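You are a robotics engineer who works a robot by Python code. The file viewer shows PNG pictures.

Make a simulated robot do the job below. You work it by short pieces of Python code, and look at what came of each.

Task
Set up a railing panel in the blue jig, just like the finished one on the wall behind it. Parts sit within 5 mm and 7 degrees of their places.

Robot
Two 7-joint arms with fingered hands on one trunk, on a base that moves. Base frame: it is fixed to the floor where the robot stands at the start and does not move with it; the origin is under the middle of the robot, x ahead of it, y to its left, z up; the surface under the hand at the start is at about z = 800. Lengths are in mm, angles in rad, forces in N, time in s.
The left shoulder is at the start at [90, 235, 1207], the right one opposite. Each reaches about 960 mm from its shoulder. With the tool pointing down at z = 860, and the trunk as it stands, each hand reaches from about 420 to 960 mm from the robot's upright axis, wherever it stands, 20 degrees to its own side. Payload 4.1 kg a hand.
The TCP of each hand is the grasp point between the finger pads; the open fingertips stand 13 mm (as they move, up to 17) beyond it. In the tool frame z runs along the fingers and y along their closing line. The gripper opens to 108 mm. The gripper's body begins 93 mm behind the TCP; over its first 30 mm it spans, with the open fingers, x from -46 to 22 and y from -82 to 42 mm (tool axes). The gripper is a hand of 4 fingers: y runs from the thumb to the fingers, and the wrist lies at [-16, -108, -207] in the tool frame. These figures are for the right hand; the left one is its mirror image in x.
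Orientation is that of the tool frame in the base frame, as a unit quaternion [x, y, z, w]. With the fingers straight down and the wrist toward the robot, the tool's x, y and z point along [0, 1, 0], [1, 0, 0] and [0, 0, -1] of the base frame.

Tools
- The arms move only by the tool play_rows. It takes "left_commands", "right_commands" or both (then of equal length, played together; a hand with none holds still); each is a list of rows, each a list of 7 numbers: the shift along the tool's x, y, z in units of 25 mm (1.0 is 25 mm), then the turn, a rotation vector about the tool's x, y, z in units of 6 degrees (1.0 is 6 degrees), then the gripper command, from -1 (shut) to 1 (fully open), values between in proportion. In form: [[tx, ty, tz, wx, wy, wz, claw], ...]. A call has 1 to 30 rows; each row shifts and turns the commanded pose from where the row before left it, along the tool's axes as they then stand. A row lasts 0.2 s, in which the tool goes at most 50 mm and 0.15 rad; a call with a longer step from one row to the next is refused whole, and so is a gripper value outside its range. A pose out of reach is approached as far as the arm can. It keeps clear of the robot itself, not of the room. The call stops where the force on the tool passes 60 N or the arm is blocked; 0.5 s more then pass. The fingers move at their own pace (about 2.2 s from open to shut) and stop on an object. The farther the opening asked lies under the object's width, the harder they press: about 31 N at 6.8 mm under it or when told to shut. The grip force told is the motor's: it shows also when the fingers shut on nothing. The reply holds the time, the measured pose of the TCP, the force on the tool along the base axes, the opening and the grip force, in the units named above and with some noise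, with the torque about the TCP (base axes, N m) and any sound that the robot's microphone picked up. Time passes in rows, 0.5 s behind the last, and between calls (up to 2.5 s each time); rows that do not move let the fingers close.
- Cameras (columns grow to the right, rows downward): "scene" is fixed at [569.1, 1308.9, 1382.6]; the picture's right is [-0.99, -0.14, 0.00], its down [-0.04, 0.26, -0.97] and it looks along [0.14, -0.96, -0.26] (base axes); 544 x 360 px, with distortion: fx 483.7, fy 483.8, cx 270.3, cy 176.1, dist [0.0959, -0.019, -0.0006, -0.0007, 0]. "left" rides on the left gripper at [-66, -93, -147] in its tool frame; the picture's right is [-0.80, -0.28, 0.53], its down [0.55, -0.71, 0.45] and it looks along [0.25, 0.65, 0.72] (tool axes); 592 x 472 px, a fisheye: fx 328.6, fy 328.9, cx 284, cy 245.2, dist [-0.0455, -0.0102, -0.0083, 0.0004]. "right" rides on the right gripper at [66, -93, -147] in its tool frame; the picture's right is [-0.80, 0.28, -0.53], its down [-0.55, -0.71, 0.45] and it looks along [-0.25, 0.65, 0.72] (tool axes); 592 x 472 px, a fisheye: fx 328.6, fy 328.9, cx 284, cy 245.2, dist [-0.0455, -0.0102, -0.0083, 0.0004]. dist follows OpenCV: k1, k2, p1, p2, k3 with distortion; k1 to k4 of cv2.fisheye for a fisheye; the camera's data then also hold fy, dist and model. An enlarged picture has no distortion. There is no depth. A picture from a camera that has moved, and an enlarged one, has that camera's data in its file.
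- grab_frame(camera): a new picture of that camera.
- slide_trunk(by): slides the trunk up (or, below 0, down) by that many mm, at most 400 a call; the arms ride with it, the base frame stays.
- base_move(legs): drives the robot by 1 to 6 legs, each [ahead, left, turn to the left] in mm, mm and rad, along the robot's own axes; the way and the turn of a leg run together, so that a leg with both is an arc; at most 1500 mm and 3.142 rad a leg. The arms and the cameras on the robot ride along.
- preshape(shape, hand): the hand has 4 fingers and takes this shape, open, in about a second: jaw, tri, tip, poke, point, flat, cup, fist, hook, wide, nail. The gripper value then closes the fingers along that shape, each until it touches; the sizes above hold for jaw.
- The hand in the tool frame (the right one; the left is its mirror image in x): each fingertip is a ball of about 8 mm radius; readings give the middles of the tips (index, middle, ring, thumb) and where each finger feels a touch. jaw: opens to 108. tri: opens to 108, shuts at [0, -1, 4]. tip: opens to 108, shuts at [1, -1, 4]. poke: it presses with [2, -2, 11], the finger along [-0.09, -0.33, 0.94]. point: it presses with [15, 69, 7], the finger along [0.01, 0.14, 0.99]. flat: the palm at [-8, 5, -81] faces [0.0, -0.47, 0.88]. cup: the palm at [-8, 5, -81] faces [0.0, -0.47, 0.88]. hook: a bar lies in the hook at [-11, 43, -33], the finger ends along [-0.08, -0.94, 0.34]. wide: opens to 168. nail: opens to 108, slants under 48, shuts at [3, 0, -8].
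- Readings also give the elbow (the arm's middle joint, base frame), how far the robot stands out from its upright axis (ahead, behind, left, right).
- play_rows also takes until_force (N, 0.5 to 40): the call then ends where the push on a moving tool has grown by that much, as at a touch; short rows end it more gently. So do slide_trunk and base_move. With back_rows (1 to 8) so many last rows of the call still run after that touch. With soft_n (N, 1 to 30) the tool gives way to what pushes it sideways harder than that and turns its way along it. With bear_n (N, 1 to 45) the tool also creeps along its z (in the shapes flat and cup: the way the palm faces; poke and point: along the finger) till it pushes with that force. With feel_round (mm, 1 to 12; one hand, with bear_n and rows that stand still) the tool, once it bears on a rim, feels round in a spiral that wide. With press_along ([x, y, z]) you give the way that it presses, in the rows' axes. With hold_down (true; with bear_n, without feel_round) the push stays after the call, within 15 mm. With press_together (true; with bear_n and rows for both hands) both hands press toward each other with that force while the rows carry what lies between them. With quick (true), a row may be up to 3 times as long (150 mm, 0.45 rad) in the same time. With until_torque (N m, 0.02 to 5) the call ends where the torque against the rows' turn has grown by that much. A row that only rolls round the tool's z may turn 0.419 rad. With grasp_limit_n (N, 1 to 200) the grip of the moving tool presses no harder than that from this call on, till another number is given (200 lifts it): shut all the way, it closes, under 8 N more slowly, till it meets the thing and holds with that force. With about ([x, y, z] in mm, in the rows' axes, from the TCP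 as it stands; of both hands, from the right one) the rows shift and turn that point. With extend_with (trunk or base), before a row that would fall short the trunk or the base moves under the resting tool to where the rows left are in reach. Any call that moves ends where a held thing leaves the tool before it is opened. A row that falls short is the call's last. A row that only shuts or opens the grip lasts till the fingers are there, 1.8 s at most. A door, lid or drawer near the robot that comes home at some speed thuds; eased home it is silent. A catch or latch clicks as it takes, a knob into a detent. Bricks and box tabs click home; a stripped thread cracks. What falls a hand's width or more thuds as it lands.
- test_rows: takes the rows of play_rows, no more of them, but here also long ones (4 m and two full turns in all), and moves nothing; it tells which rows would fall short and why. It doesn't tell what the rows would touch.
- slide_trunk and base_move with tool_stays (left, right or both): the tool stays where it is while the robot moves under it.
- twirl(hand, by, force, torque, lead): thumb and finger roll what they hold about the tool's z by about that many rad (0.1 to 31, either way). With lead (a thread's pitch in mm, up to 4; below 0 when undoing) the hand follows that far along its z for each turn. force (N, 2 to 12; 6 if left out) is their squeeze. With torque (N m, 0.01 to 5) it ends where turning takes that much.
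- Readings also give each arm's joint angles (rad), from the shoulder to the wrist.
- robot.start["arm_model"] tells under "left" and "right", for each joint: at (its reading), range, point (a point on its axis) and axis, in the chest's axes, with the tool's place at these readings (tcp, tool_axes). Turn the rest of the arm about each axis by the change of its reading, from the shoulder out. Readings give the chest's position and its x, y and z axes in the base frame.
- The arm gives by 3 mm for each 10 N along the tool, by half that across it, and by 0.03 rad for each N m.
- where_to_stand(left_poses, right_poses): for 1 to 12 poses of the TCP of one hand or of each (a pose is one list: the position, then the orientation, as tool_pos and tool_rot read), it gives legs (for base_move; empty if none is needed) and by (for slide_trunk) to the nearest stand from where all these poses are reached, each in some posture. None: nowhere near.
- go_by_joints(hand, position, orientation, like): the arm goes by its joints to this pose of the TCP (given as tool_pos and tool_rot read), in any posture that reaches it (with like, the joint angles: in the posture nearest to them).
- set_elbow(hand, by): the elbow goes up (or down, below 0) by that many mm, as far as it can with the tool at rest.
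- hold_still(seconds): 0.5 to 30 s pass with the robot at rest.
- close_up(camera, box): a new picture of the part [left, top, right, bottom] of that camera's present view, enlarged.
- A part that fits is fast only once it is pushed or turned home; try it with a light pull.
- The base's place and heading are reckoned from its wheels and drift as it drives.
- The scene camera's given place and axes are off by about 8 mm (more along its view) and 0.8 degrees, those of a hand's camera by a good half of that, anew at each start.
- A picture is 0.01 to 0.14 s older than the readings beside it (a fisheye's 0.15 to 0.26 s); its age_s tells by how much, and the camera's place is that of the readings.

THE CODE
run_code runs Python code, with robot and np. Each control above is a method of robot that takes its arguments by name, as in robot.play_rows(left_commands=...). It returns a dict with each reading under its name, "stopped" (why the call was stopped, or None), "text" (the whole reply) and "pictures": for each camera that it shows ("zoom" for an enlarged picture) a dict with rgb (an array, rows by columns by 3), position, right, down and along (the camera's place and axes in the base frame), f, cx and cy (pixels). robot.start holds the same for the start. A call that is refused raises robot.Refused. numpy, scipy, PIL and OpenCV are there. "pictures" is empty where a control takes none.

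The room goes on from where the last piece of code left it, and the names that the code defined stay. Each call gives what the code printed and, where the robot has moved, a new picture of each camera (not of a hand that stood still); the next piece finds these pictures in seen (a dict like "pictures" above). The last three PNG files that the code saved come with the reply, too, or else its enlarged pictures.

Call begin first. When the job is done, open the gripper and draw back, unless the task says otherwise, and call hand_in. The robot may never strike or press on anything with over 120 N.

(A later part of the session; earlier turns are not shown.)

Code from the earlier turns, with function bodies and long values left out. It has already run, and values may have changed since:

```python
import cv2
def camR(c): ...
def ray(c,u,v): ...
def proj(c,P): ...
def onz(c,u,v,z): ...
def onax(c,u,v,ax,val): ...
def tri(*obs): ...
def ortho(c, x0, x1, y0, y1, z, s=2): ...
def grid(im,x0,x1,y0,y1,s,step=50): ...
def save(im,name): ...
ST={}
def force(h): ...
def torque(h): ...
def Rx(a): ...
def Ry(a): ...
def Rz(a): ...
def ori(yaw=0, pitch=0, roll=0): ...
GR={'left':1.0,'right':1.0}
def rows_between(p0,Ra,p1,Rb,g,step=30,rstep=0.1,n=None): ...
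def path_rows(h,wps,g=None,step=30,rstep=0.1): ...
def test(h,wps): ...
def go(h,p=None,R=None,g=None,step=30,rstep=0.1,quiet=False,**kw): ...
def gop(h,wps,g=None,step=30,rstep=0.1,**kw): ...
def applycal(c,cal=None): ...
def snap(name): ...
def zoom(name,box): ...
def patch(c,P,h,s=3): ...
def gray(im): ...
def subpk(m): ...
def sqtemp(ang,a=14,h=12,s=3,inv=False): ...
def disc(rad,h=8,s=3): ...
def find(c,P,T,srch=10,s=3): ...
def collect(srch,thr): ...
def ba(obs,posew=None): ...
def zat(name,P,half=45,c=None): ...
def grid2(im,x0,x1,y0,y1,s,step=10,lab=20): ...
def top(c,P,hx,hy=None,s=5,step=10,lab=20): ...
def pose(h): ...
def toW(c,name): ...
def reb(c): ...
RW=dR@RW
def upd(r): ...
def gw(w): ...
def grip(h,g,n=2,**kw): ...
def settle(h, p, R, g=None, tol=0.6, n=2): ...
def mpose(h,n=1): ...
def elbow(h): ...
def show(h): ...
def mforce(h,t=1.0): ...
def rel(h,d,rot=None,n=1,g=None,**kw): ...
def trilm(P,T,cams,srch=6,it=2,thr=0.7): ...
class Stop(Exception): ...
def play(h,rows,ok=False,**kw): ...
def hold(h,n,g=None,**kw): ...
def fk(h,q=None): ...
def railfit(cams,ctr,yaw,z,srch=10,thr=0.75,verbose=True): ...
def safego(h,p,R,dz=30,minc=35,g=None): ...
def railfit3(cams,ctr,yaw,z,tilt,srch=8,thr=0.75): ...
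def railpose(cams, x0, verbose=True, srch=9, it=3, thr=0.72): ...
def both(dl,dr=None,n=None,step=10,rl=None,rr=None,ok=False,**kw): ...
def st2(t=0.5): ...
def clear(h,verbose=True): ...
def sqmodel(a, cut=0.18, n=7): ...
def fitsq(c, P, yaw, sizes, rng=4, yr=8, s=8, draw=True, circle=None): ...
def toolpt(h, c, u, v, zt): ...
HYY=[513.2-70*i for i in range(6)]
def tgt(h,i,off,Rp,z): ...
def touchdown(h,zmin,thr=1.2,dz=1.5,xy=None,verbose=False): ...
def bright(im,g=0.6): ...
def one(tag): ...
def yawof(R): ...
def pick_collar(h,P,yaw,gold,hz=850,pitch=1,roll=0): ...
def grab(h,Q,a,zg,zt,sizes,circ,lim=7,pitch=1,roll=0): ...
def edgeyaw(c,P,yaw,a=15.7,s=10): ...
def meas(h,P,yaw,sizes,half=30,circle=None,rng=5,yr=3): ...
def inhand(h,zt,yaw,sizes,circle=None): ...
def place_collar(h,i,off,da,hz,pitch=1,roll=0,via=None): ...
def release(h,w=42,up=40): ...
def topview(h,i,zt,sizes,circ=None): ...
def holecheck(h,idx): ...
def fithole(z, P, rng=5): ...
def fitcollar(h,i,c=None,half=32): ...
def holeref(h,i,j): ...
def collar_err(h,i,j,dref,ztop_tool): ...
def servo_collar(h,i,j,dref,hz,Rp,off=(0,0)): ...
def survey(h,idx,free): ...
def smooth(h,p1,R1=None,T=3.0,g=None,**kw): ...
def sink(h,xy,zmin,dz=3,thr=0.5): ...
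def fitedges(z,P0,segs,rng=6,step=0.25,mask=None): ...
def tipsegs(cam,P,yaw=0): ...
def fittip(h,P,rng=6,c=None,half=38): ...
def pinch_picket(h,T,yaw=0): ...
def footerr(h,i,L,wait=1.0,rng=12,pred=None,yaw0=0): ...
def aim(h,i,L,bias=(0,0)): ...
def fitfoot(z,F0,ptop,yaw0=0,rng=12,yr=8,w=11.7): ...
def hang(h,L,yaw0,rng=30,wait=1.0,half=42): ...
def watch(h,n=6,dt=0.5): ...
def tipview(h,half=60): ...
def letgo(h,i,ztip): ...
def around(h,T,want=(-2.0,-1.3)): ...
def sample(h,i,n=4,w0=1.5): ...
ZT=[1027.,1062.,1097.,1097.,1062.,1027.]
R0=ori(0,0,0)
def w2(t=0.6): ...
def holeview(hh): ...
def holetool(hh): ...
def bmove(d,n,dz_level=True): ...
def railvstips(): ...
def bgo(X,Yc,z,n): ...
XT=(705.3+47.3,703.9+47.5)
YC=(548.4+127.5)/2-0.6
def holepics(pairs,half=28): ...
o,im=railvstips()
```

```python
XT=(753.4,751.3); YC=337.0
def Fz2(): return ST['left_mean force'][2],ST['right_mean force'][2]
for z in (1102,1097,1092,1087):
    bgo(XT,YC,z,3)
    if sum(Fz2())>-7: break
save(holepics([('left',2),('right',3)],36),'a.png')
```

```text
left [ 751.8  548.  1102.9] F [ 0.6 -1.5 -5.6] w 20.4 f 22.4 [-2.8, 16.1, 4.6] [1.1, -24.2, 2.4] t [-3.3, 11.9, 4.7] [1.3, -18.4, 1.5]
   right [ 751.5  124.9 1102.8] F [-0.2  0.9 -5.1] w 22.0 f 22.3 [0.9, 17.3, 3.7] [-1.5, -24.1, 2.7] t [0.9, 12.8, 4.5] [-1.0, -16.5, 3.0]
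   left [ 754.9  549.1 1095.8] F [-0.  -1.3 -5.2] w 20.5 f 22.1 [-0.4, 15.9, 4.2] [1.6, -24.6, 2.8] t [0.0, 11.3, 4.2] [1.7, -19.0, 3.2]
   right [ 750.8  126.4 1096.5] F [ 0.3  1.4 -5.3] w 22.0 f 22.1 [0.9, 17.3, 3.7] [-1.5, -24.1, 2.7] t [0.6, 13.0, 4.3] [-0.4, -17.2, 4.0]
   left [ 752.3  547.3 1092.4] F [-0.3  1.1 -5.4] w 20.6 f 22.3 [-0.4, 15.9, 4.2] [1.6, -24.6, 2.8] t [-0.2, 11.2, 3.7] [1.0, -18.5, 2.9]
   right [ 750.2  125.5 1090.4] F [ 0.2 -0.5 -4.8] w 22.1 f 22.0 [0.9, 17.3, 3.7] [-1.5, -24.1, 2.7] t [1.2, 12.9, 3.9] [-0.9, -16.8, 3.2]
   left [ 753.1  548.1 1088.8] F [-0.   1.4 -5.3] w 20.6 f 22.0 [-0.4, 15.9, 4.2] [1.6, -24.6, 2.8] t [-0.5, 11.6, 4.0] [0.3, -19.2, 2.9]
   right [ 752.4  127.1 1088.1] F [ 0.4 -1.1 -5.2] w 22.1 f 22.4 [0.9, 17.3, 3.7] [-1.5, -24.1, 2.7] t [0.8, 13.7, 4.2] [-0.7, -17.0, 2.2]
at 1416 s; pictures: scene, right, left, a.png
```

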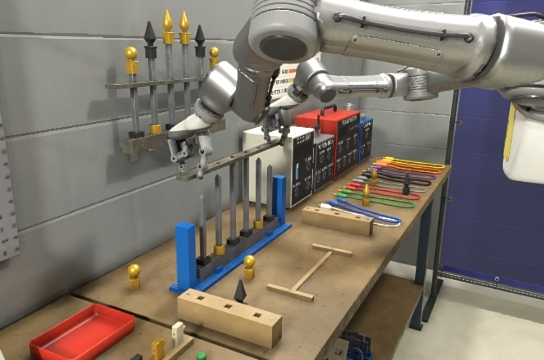

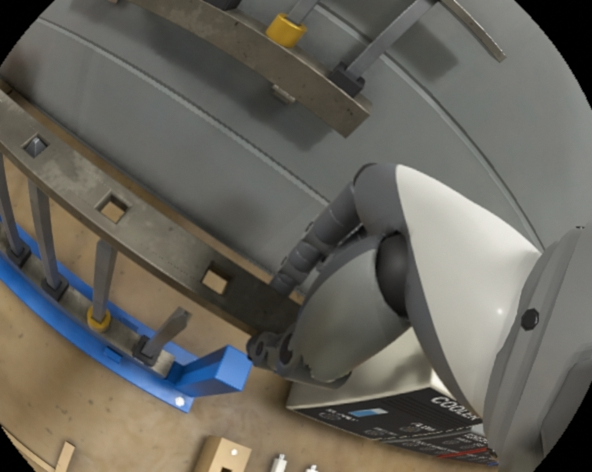

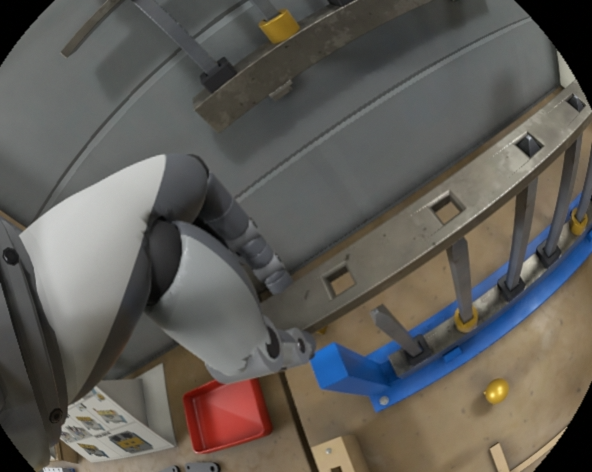

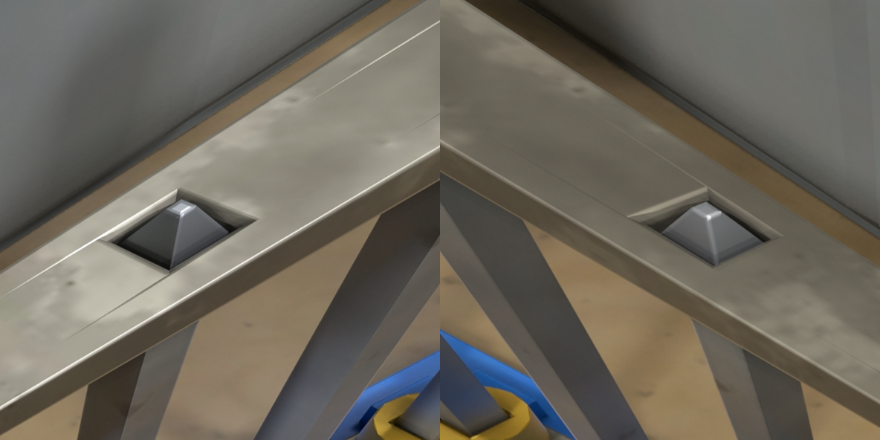

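```python
for z in (1080,1072,1066,1061,1056,1050,1043):
    bgo(XT,YC,z,3)
    if sum(Fz2())>-7: print('STOP'); break
save(holepics([('left',1),('right',4)],36),'a.png')
```

```text
left [ 753.   547.4 1078.9] F [-0.4 -0.1 -5.8] w 20.6 f 22.6 [-0.2, 15.2, 3.9] [1.6, -24.6, 2.8] t [0.0, 11.0, 4.2] [0.8, -18.7, 2.8]
   right [ 751.9  125.8 1080.4] F [ 0.1 -0.1 -5.4] w 21.3 f 22.5 [0.9, 17.3, 3.7] [-1.5, -24.1, 2.7] t [0.7, 12.4, 3.3] [-1.0, -17.5, 3.6]
   left [ 754.5  548.8 1072.3] F [-0.6 -2.8 -5.4] w 20.5 f 21.9 [0.7, 16.0, 3.7] [1.6, -24.6, 2.8] t [-0.3, 10.3, 4.0] [0.7, -19.4, 3.4]
   right [ 751.7  126.9 1070.5] F [ 0.2  2.3 -5.2] w 21.3 f 22.2 [-0.2, 17.3, 4.4] [-1.5, -24.1, 2.7] t [-0.2, 12.3, 3.9] [-1.5, -18.4, 2.8]
   left [ 753.6  546.7 1065.3] F [-0.9  1.7 -5.1] w 20.5 f 21.8 [0.7, 14.9, 4.0] [1.6, -24.6, 2.8] t [0.7, 11.5, 3.6] [1.1, -19.8, 2.3]
   right [ 752.   125.9 1066.7] F [ 0.4 -1.8 -5.2] w 21.7 f 21.7 [2.8, 17.6, 4.0] [-1.5, -24.1, 2.7] t [2.4, 11.8, 4.3] [-0.8, -18.0, 4.5]
   left [ 752.5  548.5 1061.5] F [-0.5  1.9 -5. ] w 20.5 f 22.2 [0.7, 14.9, 4.0] [1.6, -24.6, 2.8] t [0.0, 11.2, 4.0] [1.2, -19.4, 2.3]
   right [ 749.9  124.8 1060. ] F [ 0.2 -1.8 -5.3] w 21.7 f 22.0 [2.8, 17.6, 4.0] [-1.5, -24.1, 2.7] t [3.0, 12.1, 4.1] [-0.6, -17.9, 3.2]
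   left [ 753.1  549.4 1056.3] F [-0.7 -1.3 -5.7] w 20.5 f 22.2 [0.7, 14.9, 4.0] [1.6, -24.6, 2.8] t [-0.4, 11.0, 3.8] [0.2, -19.2, 3.1]
   right [ 752.2  126.1 1057. ] F [ 0.5  1.5 -5.7] w 21.2 f 21.9 [2.8, 17.6, 4.0] [-1.5, -24.1, 2.7] t [2.6, 12.2, 3.7] [-1.0, -17.3, 2.8]
   left [ 754.3  547.5 1049.4] F [-0.5  0.1 -5. ] w 20.5 f 21.9 [0.7, 14.9, 4.0] [1.6, -24.6, 2.8] t [0.2, 11.0, 4.2] [1.6, -18.3, 2.4]
   right [ 750.9  125.7 1051. ] F [ 0.8 -0.1 -5.2] w 21.4 f 21.9 [2.8, 17.6, 4.0] [-1.5, -24.1, 2.7] t [3.1, 12.9, 4.4] [-0.4, -16.3, 3.2]
   left [ 753.1  548.  1043.8] F [-0.5  0.8 -5.2] w 20.5 f 22.2 [0.7, 14.9, 4.0] [1.6, -24.6, 2.8] t [-0.4, 11.0, 4.2] [0.6, -19.1, 4.0]
   right [ 750.4  124.9 1041.5] F [ 0.6 -1.4 -5.1] w 21.5 f 22.6 [2.8, 17.6, 4.0] [-0.7, -21.9, 2.9] t [3.2, 13.2, 4.5] [-0.7, -16.2, 2.8]
at 1428 s; pictures: scene, right, left, a.png
```

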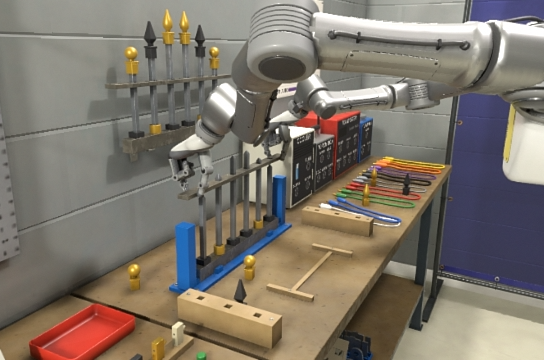

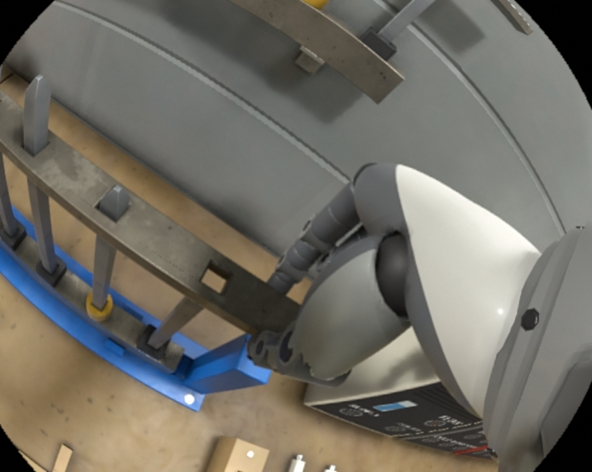

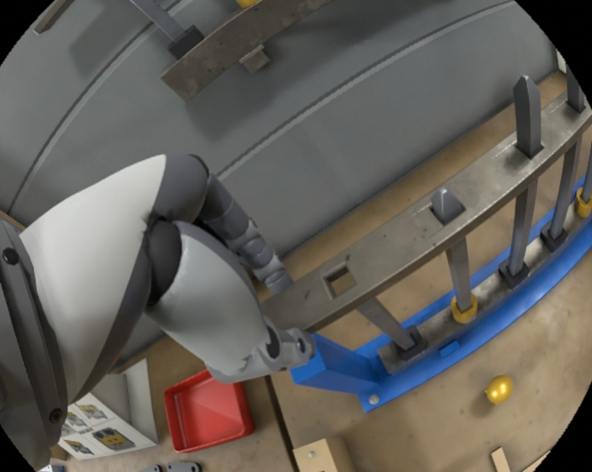

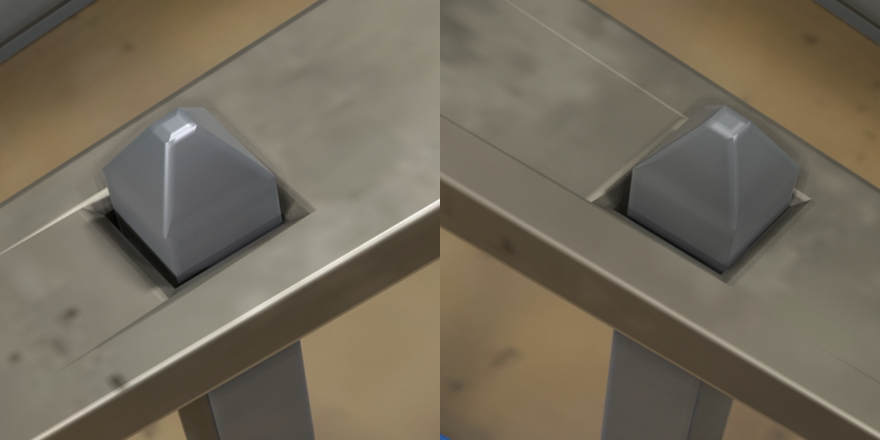

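```python
XT=(752.8,751.8)
for z in (1035,1029,1023,1017,1008,998,988):
    bgo(XT,YC,z,3)
    if sum(Fz2())>-7: print('STOP'); break
save(holepics([('left',0),('right',5)],80),'a.png')
```

```text
left [ 752.2  548.5 1034.5] F [ 0.3  0.4 -5.1] w 20.1 f 22.1 [-3.5, 16.1, 5.0] [1.6, -24.6, 2.8] t [-3.6, 12.2, 4.6] [1.4, -17.2, 2.4]
   right [ 751.5  125.9 1037. ] F [-0.8 -0.5 -5.1] w 20.6 f 22.1 [1.1, 16.9, 4.7] [-0.7, -21.9, 2.9] t [0.3, 12.7, 4.3] [-1.3, -16.4, 3.2]
   left [ 754.   548.8 1029.5] F [ 0.5 -0.3 -5.6] w 20.1 f 21.9 [-3.5, 16.1, 5.0] [1.6, -24.6, 2.8] t [-3.5, 12.2, 4.6] [0.9, -17.3, 3.0]
   right [ 751.6  125.6 1030.7] F [-0.5  0.4 -5.3] w 20.5 f 22.2 [1.1, 16.9, 4.7] [-0.7, -21.9, 2.9] t [1.1, 13.3, 3.5] [-0.8, -17.9, 3.6]
   left [ 753.6  549.4 1023.4] F [ 1.   0.8 -5.8] w 20.1 f 22.4 [-3.5, 16.1, 5.0] [1.6, -24.6, 2.8] t [-3.0, 11.6, 5.4] [1.0, -18.3, 2.8]
   right [ 753.7  126.8 1020. ] F [-0.3 -0.7 -5.4] w 20.5 f 22.1 [1.1, 16.9, 4.7] [-0.7, -21.9, 2.9] t [1.1, 13.3, 3.5] [-1.3, -16.7, 3.0]
   left [ 752.6  548.1 1016.7] F [ 0.4 -0.4 -5.4] w 19.5 f 22.0 [-4.4, 17.5, 4.8] [1.0, -22.0, 3.2] t [-3.3, 13.1, 4.5] [1.2, -17.3, 2.6]
   right [ 751.6  124.8 1017.8] F [ 0.2  1.  -5. ] w 20.8 f 21.6 [1.2, 18.4, 3.1] [-0.7, -21.9, 2.9] t [1.8, 12.7, 3.9] [-1.7, -16.5, 2.7]
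   left [ 750.2  547.6 1008.7] F [-0.2 -0.7 -5.2] w 19.5 f 22.3 [-0.7, 17.2, 4.5] [1.0, -22.0, 3.2] t [0.3, 12.8, 4.8] [1.2, -17.1, 2.8]
   right [ 751.5  125.3 1006.9] F [ 0.4  0.8 -5.2] w 20.8 f 21.9 [1.2, 17.8, 4.8] [-0.7, -21.9, 2.9] t [0.9, 13.3, 4.3] [-0.2, -16.3, 3.1]
   left [753.6 547.8 996.8] F [-0.5 -2.3 -5.3] w 19.8 f 22.8 [-0.7, 17.2, 4.5] [1.0, -22.0, 3.2] t [0.3, 12.9, 4.6] [0.0, -17.7, 2.8]
   right [752.4 126.  999.4] F [ 0.3  1.8 -5.3] w 20.8 f 21.9 [1.2, 17.8, 4.8] [-0.7, -21.9, 2.9] t [0.7, 13.2, 4.2] [-0.8, -17.5, 3.3]
   left [753.7 549.  988.7] F [ 0.2  0.3 -5.5] w 19.8 f 22.1 [-0.7, 17.2, 4.5] [1.0, -22.0, 3.2] t [0.3, 13.2, 5.4] [0.9, -16.3, 2.9]
   right [751.5 125.9 986.1] F [ 0.5 -0.7 -5.4] w 20.8 f 21.7 [1.2, 17.8, 4.8] [-0.7, -21.9, 2.9] t [0.4, 12.6, 3.8] [-0.9, -16.9, 2.7]
at 1441 s; pictures: scene, right, left, a.png
```

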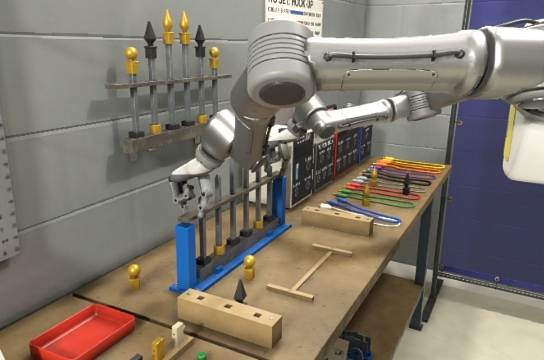

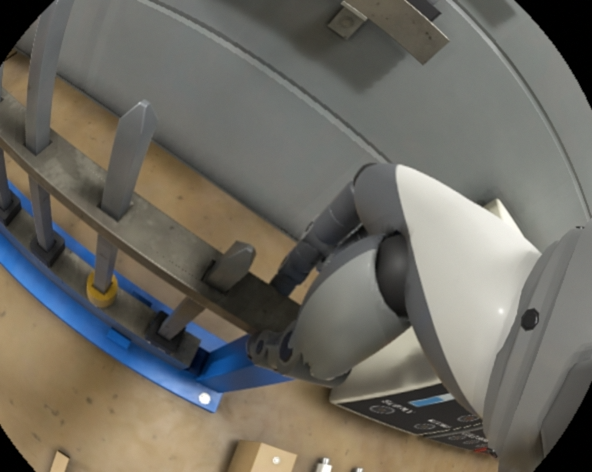

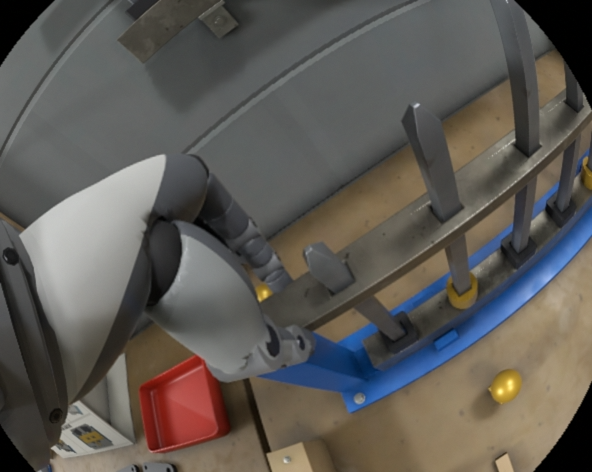

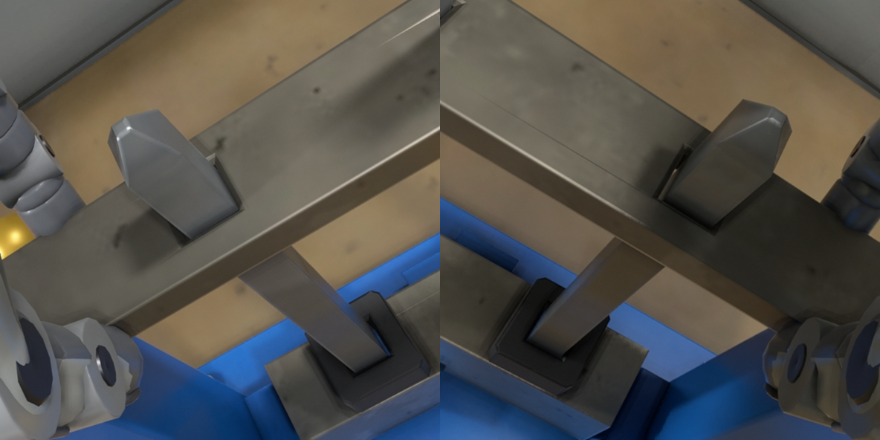

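```python
for z in (982,978,975,972.5,970,968):
    bgo(XT,YC,z,3)
    if sum(Fz2())>-4: print('STOP'); break
z=zoom('scene',[150,130,310,300]); save(z['rgb'],'a.png')
```

```text
left [753.  547.9 982.1] F [-0.1  0.9 -5.2] w 19.8 f 21.8 [-0.7, 17.2, 4.5] [1.1, -23.5, 3.2] t [0.2, 13.4, 5.3] [0.8, -17.4, 3.1]
   right [750.3 126.1 981.4] F [ 0.  -0.8 -5.4] w 20.8 f 21.1 [1.2, 17.8, 4.8] [-0.7, -21.9, 2.9] t [0.5, 12.7, 3.9] [-1.2, -16.7, 3.5]
   left [752.5 547.8 980.1] F [-0.8 -0.8 -0.2] w 19.7 f 22.4 [-0.7, 17.2, 4.5] [1.1, -23.5, 3.2] t [0.2, 11.7, 5.3] [0.7, -18.4, 3.7]
   right [752.6 124.3 979.9] F [ 0.1  1.1 -5.9] w 20.8 f 22.1 [1.3, 17.3, 4.3] [-0.7, -21.9, 2.9] t [1.1, 12.9, 3.5] [-0.4, -16.7, 3.2]
   left [752.7 547.8 978.3] F [ 0.4 -0.2  7.5] w 20.0 f 21.7 [-0.1, 16.0, 3.3] [1.1, -23.5, 3.2] t [-0.1, 12.1, 4.3] [0.9, -17.9, 2.8]
   right [751.8 126.2 978. ] F [ 0.5 -0.4  3. ] w 20.8 f 22.2 [1.3, 17.3, 4.3] [-0.7, -21.9, 2.9] t [1.1, 13.5, 3.9] [-1.5, -17.3, 3.0]
STOP
at 1446 s; pictures: scene, right, left, a.png
```

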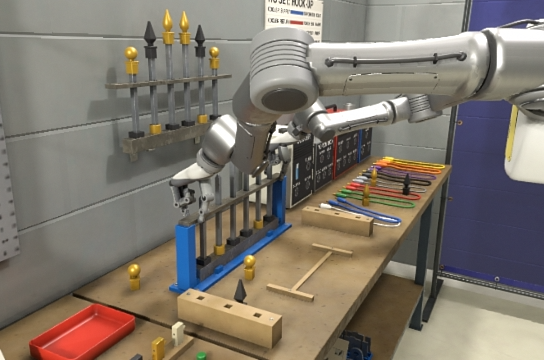

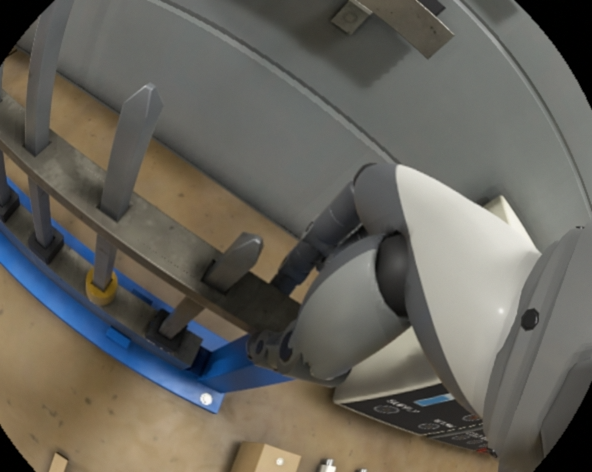

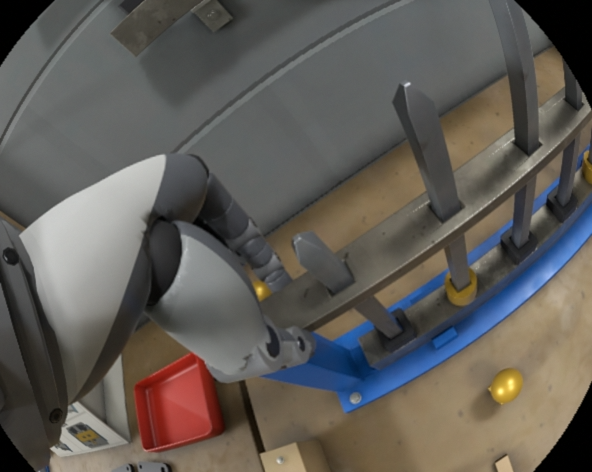

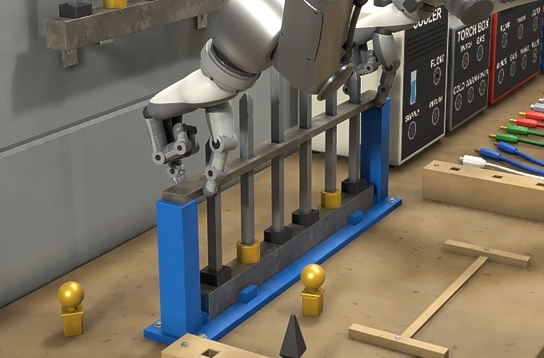

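```python
both([0,0,2],[0,0,1.5],n=2); w2()
g=gw(52); GR['left']=GR['right']=g
rows=[[0,0,0,0,0,0,g]]*6
r=robot.play_rows(left_commands=rows,right_commands=rows); upd(r); print(r['stopped']); w2()
both([0,3,30],[0,-3,30],n=5,ok=True); w2()
both([0,0,110],[0,0,110],n=8,ok=True); w2()
z=zoom('scene',[150,130,310,300]); save(z['rgb'],'a.png')
```

```text
left [752.7 547.9 978.5] F [ 0.6 -1.4  4. ] w 20.0 f 22.2 [-0.1, 16.0, 3.3] [1.1, -23.5, 3.2] t [0.2, 12.3, 3.5] [1.0, -17.7, 2.9]
   right [752.  126.3 978.2] F [-1.6 -1.3  0.8] w 20.8 f 21.8 [1.2, 16.5, 4.7] [-0.7, -21.9, 2.9] t [1.4, 13.6, 3.3] [-0.9, -17.2, 2.8]
None
   left [752.7 548.6 979.1] F [-0.1  0.1  0.5] w 53.3 f 0.0 [0.1, 34.2, 3.3] [3.3, -34.8, 2.3] t [0.2, 12.3, 3.5] [1.0, -17.7, 2.9]
   right [752.1 125.4 979.2] F [ 0.1  0.  -0.2] w 53.1 f 0.0 [-0.4, 33.0, 3.3] [-2.6, -34.8, 2.1] t [1.4, 13.6, 3.3] [-0.9, -17.2, 2.8]
   left [ 752.9  551.3 1004.5] F [ 0.  -0.3 -0.1] w 53.3 f 0.0 [0.1, 34.2, 3.3] [3.6, -34.1, 2.9] t None None
   right [ 750.8  124.1 1005.5] F [ 0.1  0.5 -0.2] w 53.1 f 0.1 [-0.4, 33.0, 3.3] [-2.6, -34.8, 2.1] t None None
   left [ 753.   551.9 1112.9] F [-0.2  0.1 -0. ] w 53.3 f 0.3 [0.1, 34.2, 3.3] [3.6, -34.1, 2.9] t None None
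   right [ 750.7  125.6 1116.3] F [-0.4  0.1  0.3] w 53.1 f 0.0 [-0.4, 33.0, 3.3] [-2.6, -34.8, 2.1] t None None
at 1457 s; pictures: scene, right, left, a.png
```

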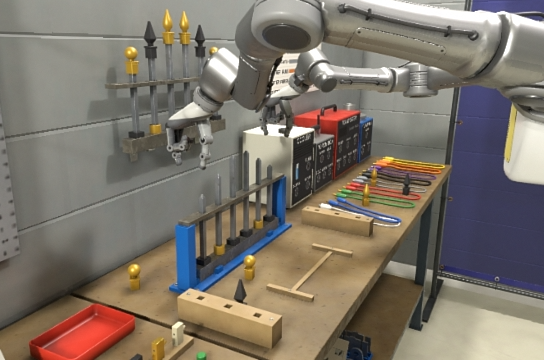

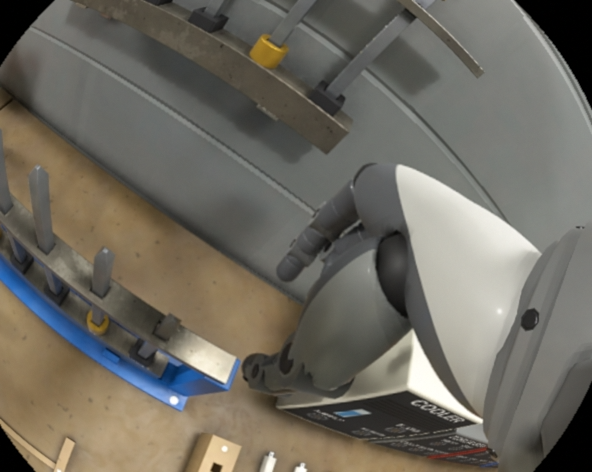

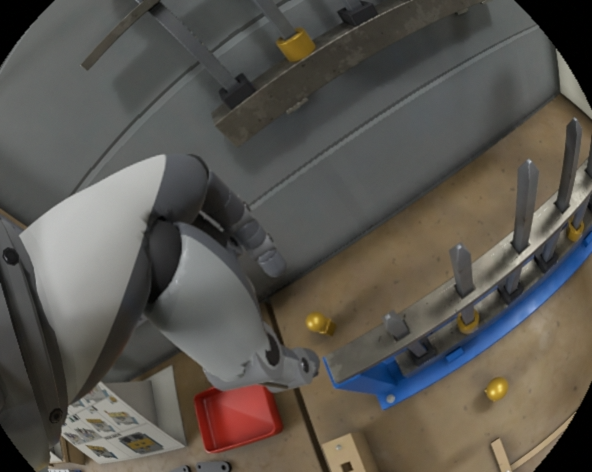

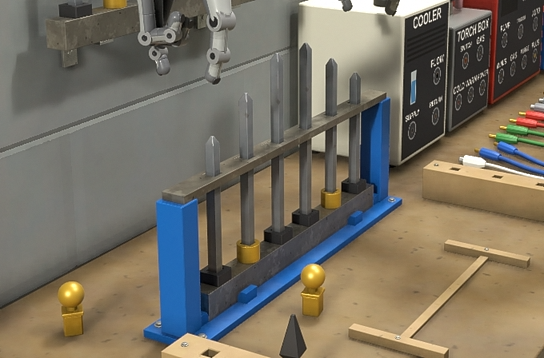

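```python
gop('right',[(np.array([740,100,1200]),R0),(np.array([600,-150,1200]),R0)])
gop('left',[(np.array([740,570,1200]),R0),(np.array([600,700,1200]),R0)])
c=snap('scene')
ims=[]
for P,half in (([650,452,832],16),([578,612,845],18),([865,635,832],16)):
    z=zat('scene',np.array(P,float),half*2.2,c=c); ims.append(z['rgb']); print(z['rgb'].shape,z['f'])
save(np.hstack(ims),'a.png')
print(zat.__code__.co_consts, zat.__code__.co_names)
```

```text
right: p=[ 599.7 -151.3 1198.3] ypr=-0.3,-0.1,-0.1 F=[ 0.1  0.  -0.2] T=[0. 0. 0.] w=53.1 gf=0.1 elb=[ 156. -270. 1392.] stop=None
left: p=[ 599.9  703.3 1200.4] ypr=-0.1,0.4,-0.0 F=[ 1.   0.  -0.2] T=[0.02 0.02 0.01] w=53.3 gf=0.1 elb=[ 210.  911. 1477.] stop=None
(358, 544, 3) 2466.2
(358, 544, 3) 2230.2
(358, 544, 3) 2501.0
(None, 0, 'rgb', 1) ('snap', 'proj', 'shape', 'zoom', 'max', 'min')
at 1464 s; pictures: scene, right, left, a.png
```

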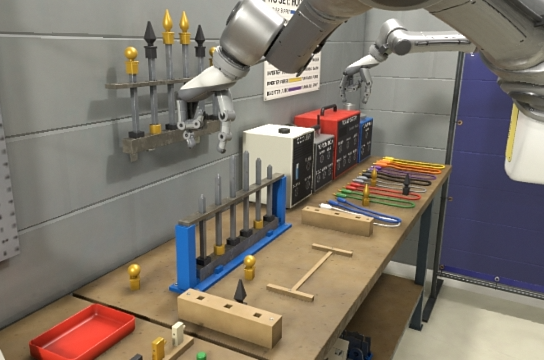

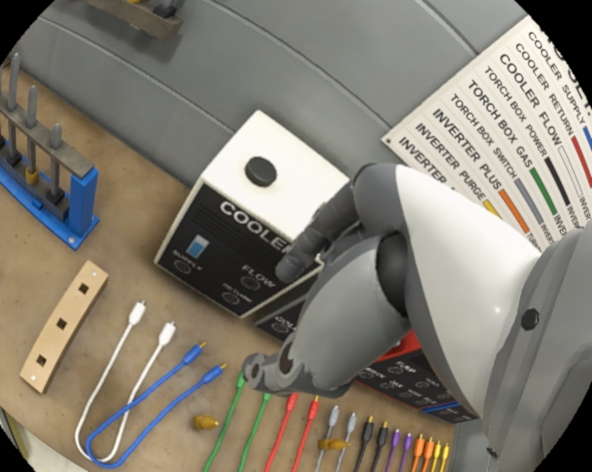

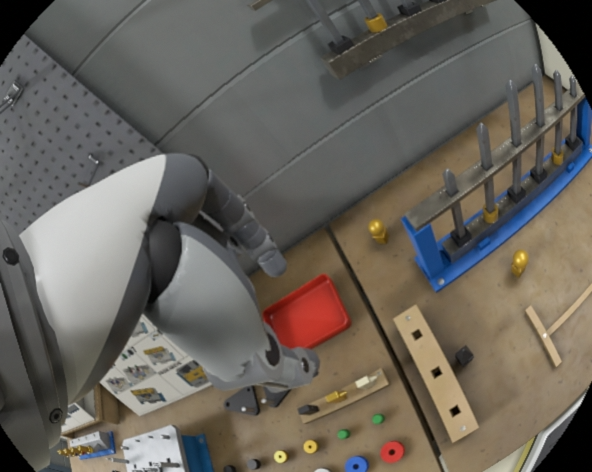

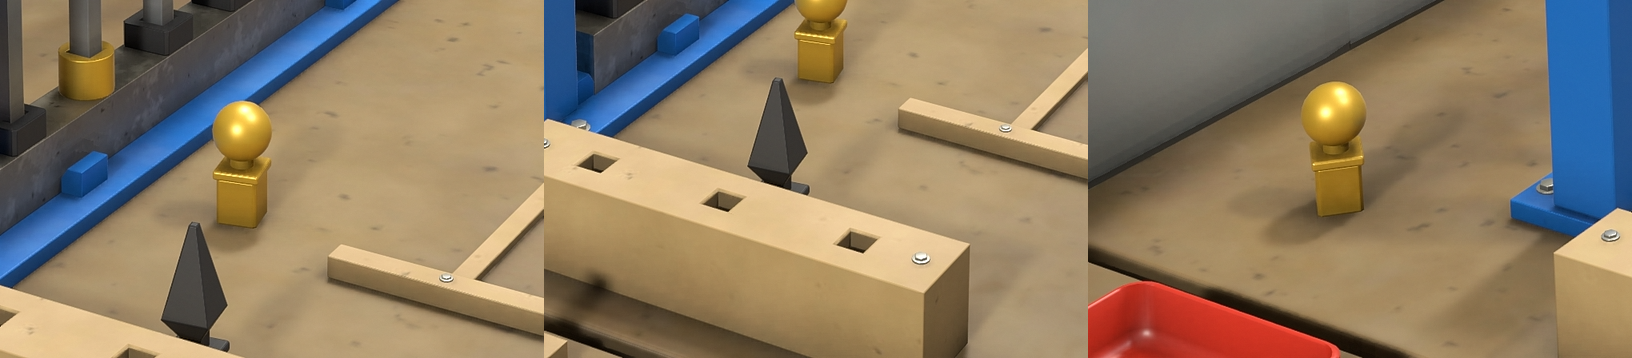

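```python
z1=zoom('scene',[118,5,208,65]); z2=zoom('scene',[105,30,195,90]); z3=zoom('scene',[100,0,235,90])
print(z1['f'],z1['rgb'].shape)
a=np.hstack([cv2.resize(z['rgb'],None,fx=1.6,fy=1.6,interpolation=cv2.INTER_CUBIC) for z in (z1,z2)])
save(a,'a.png'); save(cv2.resize(z3['rgb'],None,fx=2,fy=2,interpolation=cv2.INTER_CUBIC),'b.png')
```

```text
2921.4 (358, 544, 3)
at 1464 s; pictures: a.png, b.png
```

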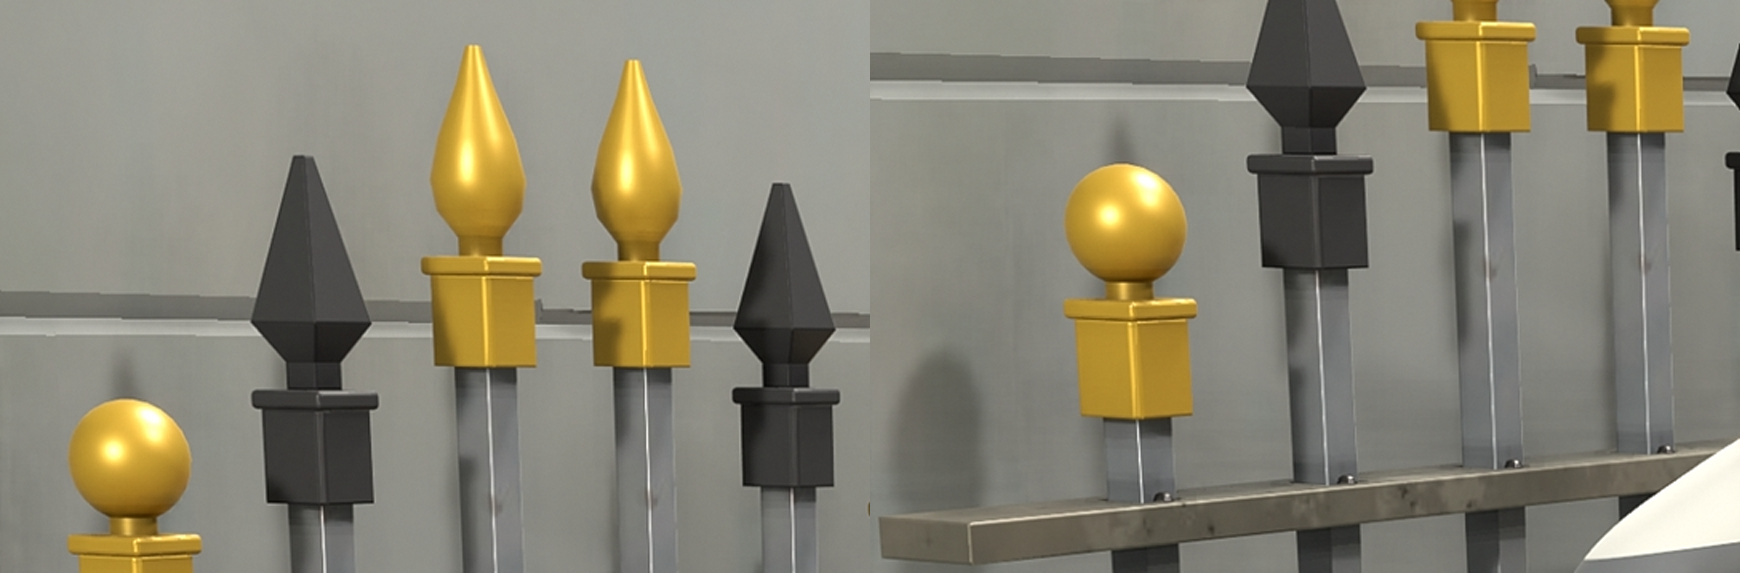

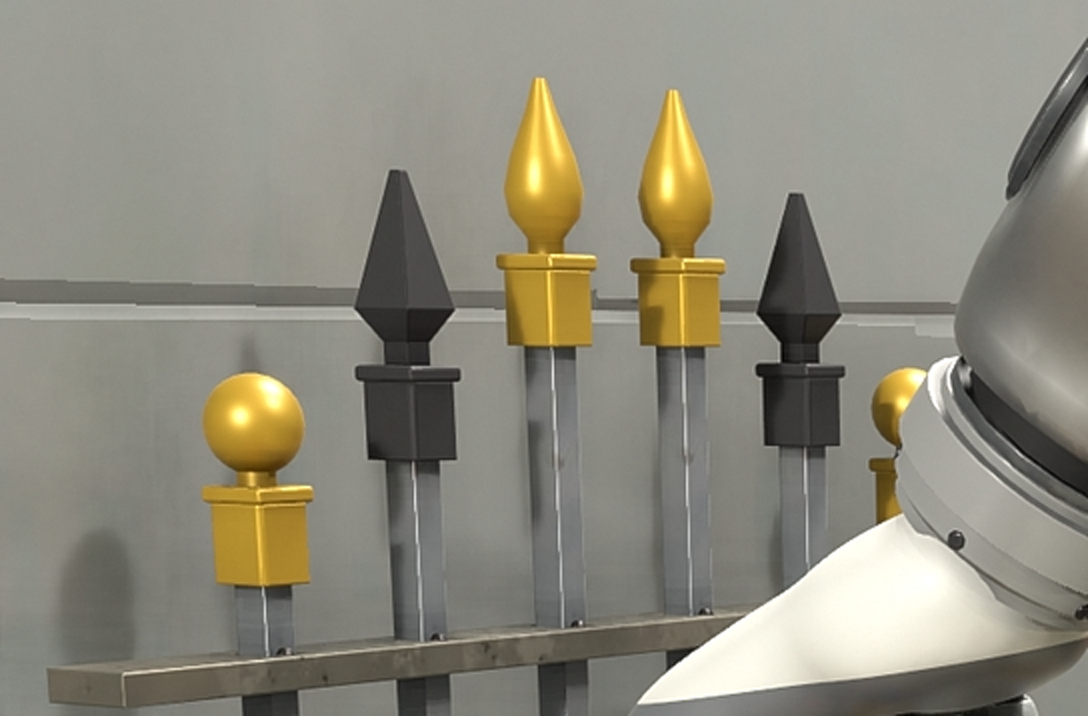

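```python
from scipy.ndimage import map_coordinates
from scipy.optimize import minimize
from scipy.spatial.transform import Rotation as Rot
BW,FW,BH,FH=10.1,11.75,24.2,28.5
def fin_segs(kind,camL):
    # segments in the finial's frame (origin bottom centre) that face the camera at camL
    S=[]
    def sq(w,z): return [np.array([sx*w,sy*w,z]) for sx,sy in ((1,1),(-1,1),(-1,-1),(1,-1))]
    N=[np.array(n,float) for n in ((0,1,0),(-1,0,0),(0,-1,0),(1,0,0))]
    b0=sq(BW,0); b1=sq(BW,BH-4); f0=sq(FW,BH); f1=sq(FW,FH)
    vis=[ (camL-(b0[k]+b0[(k+1)%4])/2)@N[k]>12 for k in range(4)]
    for k in range(4):
        k2=(k+1)%4
        if vis[k]: S+= [(b0[k],b0[k2],1.0),(f0[k],f0[k2],0.5),(f1[k],f1[k2],0.5)]
        if vis[k] or vis[k-1]: S.append((b0[k],b1[k],1.0 if vis[k]!=vis[k-1] else 0.5))
    if kind=='spear':
        w=sq(11.15,46); t=sq(1.8,88)
        for k in range(4):
            k2=(k+1)%4
            nv=lambda j:(camL-(w[j]+w[(j+1)%4])/2)@(N[j]+np.array([0,0,0.22]))>0
            if nv(k): S.append((w[k],w[k2],1.0))
            if nv(k) or nv(k-1): S.append((w[k],t[k],1.0 if nv(k)!=nv(k-1) else 0.3))
    if kind=='ball':
        C=np.array([0,0,46.4]); d=camL-C; D=np.linalg.norm(d); d/=D; r=14.7
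        u=np.cross(d,[0,0,1.]); u/=np.linalg.norm(u); v=np.cross(d,u)
        pts=[C+d*r*r/D+r*np.sqrt(1-r*r/D/D)*(u*np.cos(a)+v*np.sin(a)) for a in np.linspace(0,2*np.pi,25)]
        S+=[(pts[k],pts[k+1],1.0) for k in range(24)]
    if kind=='flame':
        prof=[(12.4,49),(11.0,57),(7.0,71),(1.7,86)]
        d=camL.copy(); dh=np.hypot(d[0],d[1]); a0=np.arctan2(d[1],d[0])
        for sg in (1,-1):
            for (r0,z0),(r1,z1) in zip(prof[:-1],prof[1:]):
                m=(r0-r1)/(z1-z0); ca=np.clip((r0-m*(d[2]-z0))/dh,-1,1); a=a0+sg*np.arccos(ca)
                if abs(ca)<1: S.append((np.array([r0*np.cos(a),r0*np.sin(a),z0]),np.array([r1*np.cos(a),r1*np.sin(a),z1]),1.0))
    return S
def gradimg(z,sig=1.6):
    f=cv2.GaussianBlur(np.log(z['rgb'].astype(np.float32)+12),(0,0),sig)
    return cv2.Sobel(f,cv2.CV_32F,1,0)/8,cv2.Sobel(f,cv2.CV_32F,0,1)/8
def finpts(kind,P,Rf,cam):
    S=fin_segs(kind,Rf.T@(cam-P)); A=[];B=[];W=[]
    for a,b,w in S:
        L=np.linalg.norm(b-a); n=max(2,int(L/1.6))
        for t in (np.arange(n)+0.5)/n:
            A.append(a+(b-a)*t); B.append(a+(b-a)*t+(b-a)/L*0.5); W.append(w)
    return np.array(A),np.array(B),np.array(W)
def finscore(z,G,P,Rf,M):
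    A,B,W=M; q=proj(z,P+A@Rf.T); t=proj(z,P+B@Rf.T)-q; t/=np.linalg.norm(t,axis=1)[:,None]+1e-9
    ix=np.clip(np.round(q[:,0]).astype(int),0,G[0].shape[1]-1); iy=np.clip(np.round(q[:,1]).astype(int),0,G[0].shape[0]-1)
    g=G[0][iy,ix]*(-t[:,1:2])+G[1][iy,ix]*t[:,0:1]
    return (np.sqrt(np.linalg.norm(g,axis=1))*W).sum()/W.sum()
def drawfin(z,kind,P,Rf,im=None,col=(255,0,0)):
    im=z['rgb'].copy() if im is None else im
    A,B,W=finpts(kind,P,Rf,z['position'])
    for q in proj(z,P+A@Rf.T): cv2.circle(im,(int(round(q[0])),int(round(q[1]))),1,col,-1)
    return im
def fitfin(z,kind,P0,yaws,rng=8):
    P0=np.array(P0,float); best=(-1,)
    G=gradimg(z,3.0)
    for yw in yaws:
        Rf=Rot.from_euler('z',yw,degrees=True).as_matrix(); M=finpts(kind,P0,Rf,z['position'])
        for dx in np.arange(-rng,rng+.1,1.0):
            for dy in np.arange(-rng,rng+.1,1.0):
                s=finscore(z,G,P0+[dx,dy,0],Rf,M)
                if s>best[0]: best=(s,P0+[dx,dy,0],yw)
    G=gradimg(z,1.5); _,P1,y1=best; best=(-1,)
    for yw in y1+np.arange(-5,5.1,1.0):
        Rf=Rot.from_euler('z',yw,degrees=True).as_matrix(); M=finpts(kind,P1,Rf,z['position'])
        for dx in np.arange(-1.2,1.3,.3):
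            for dy in np.arange(-1.2,1.3,.3):
                s=finscore(z,G,P1+[dx,dy,0],Rf,M)
                if s>best[0]: best=(s,P1+[dx,dy,0],yw)
    s,P,yw=best
    return P,yw,s,drawfin(z,kind,P,Rot.from_euler('z',yw,degrees=True).as_matrix())
gop('left',[(np.array([600,600,1050]),R0),(np.array([600,590,930]),R0)])
upd(robot.hold_still(seconds=0.6))
c=snap('left'); ims=[]
import time
for kind,P in (('ball',[650,452,800]),('spear',[578,612,800])):
    z=zat('left',np.array(P)+[0,0,35],60,c=c); t=time.time()
    P,yw,s,im=fitfin(z,kind,P,np.arange(-45,45,6),rng=9); print(kind,P,yw,s,time.time()-t); ims.append(im)
save(np.hstack(ims),'a.png')
```

```text
left: p=[600.5 586.6 930.9] ypr=-0.2,-0.2,-0.1 F=[-1.1  0.4  0.5] T=[ 0.02 -0.02 -0.01] w=53.3 gf=0.1 elb=[ 343.  853. 1319.] stop=None
ball [652.4 449.6 800. ] 12.0 0.3092756039671946 1.0125749111175537
spear [582.  611.3 800. ] 9.0 0.23008243877105755 1.165989637374878
at 1468 s; pictures: scene, left, a.png
```

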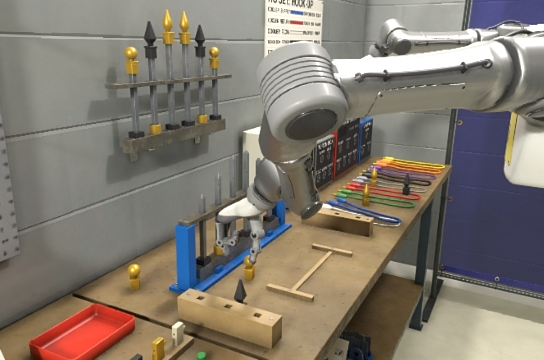

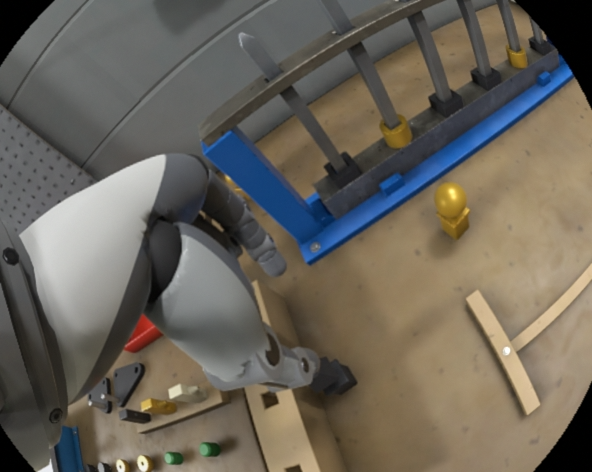

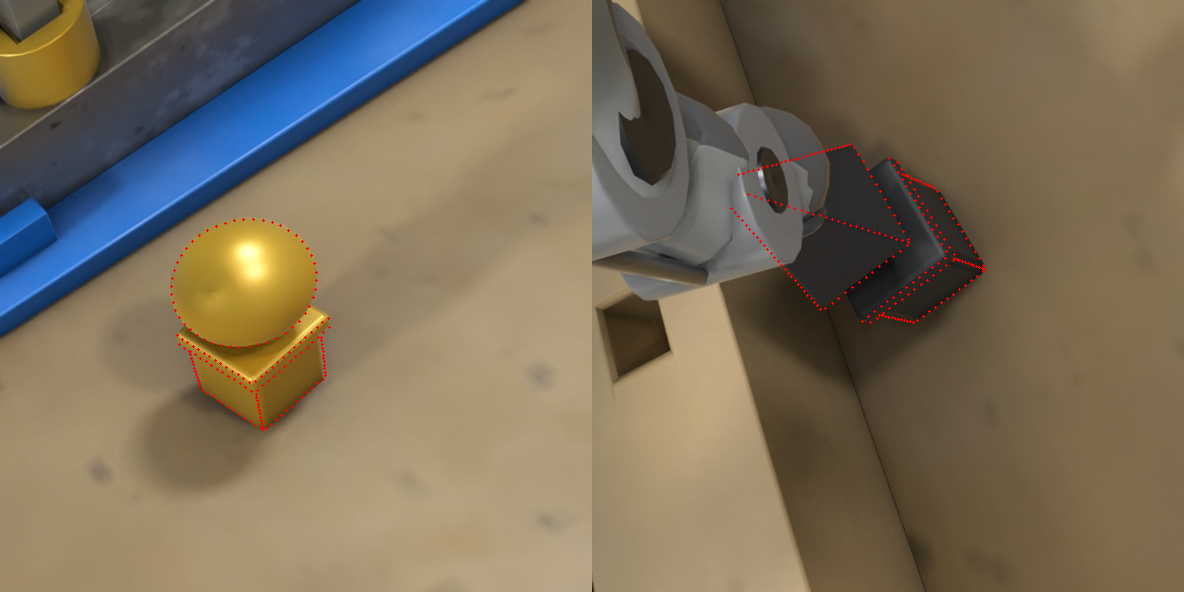

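```python
def RZ(a): return Rot.from_euler('z',a,degrees=True).as_matrix()
def RX(a): return Rot.from_euler('x',a,degrees=True).as_matrix()
def RY(a): return Rot.from_euler('y',a,degrees=True).as_matrix()
def Rlean(h,yaw,rho=22): return RZ(yaw)@RX(rho if h=='right' else -rho)@ori(0,0,0)
PC=np.array([0.,-1.5,3.4])
def tcp_for(h,Pb,R,hz=13): return np.array(Pb,float)+np.array([0,0,hz])-R@PC
gop('left',[(np.array([590,600,1100]),R0),(np.array([600,780,1200]),R0)])
h='right'
FB=np.array([652.4,449.6,800]); Rg=Rlean(h,12); G=tcp_for(h,FB,Rg); print(G)
wps=[(np.array([600,100,1150]),Rlean(h,0,10)),(np.array([600,400,1000]),Rg),(G+[0,0,75],Rg)]
print(test(h,wps+[(G,Rg),(G+[0,0,100],Rg),(np.array([620,163,1000]),Rlean(h,0)),(np.array([640,163,1070]),Rlean(h,0)),(np.array([750,163,1060]),Rlean(h,0)),(np.array([750,163,1018]),Rlean(h,0))]))
gop(h,wps,g=gw(50))
upd(robot.hold_still(seconds=0.6))
z=zat(h,FB+[0,0,35],70)
P,yw,s,im=fitfin(z,'ball',FB,np.arange(0,25,6),rng=7); print(P,yw,s)
save(im,'a.png')
```

```text
left: p=[ 596.9  780.5 1197.9] ypr=0.4,0.4,-0.0 F=[-0.4 -0.1  0. ] T=[-0.    0.01 -0.04] w=53.3 gf=0.1 elb=[ 171.  927. 1470.] stop=None
[654.13 448.67 816.15]
every row is in reach
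right fingertips at the last pose, as now bent (base frame): [[792.0, -114.0, 1015.0], [748.0, -130.0, 1062.0], [737.0, -147.0, 1064.0], [727.0, -95.0, 1014.0]]
right: p=[654.5 448.3 891.9] ypr=11.7,-0.2,21.8 F=[ 0.   0.5 -0.6] T=[-0.    0.01  0.03] w=50.4 gf=0.2 elb=[ 368.   56. 1103.] stop=None
[654.4 450.6 800. ] -2.0 0.26990171605736685
at 1478 s; pictures: scene, right, left, a.png
```

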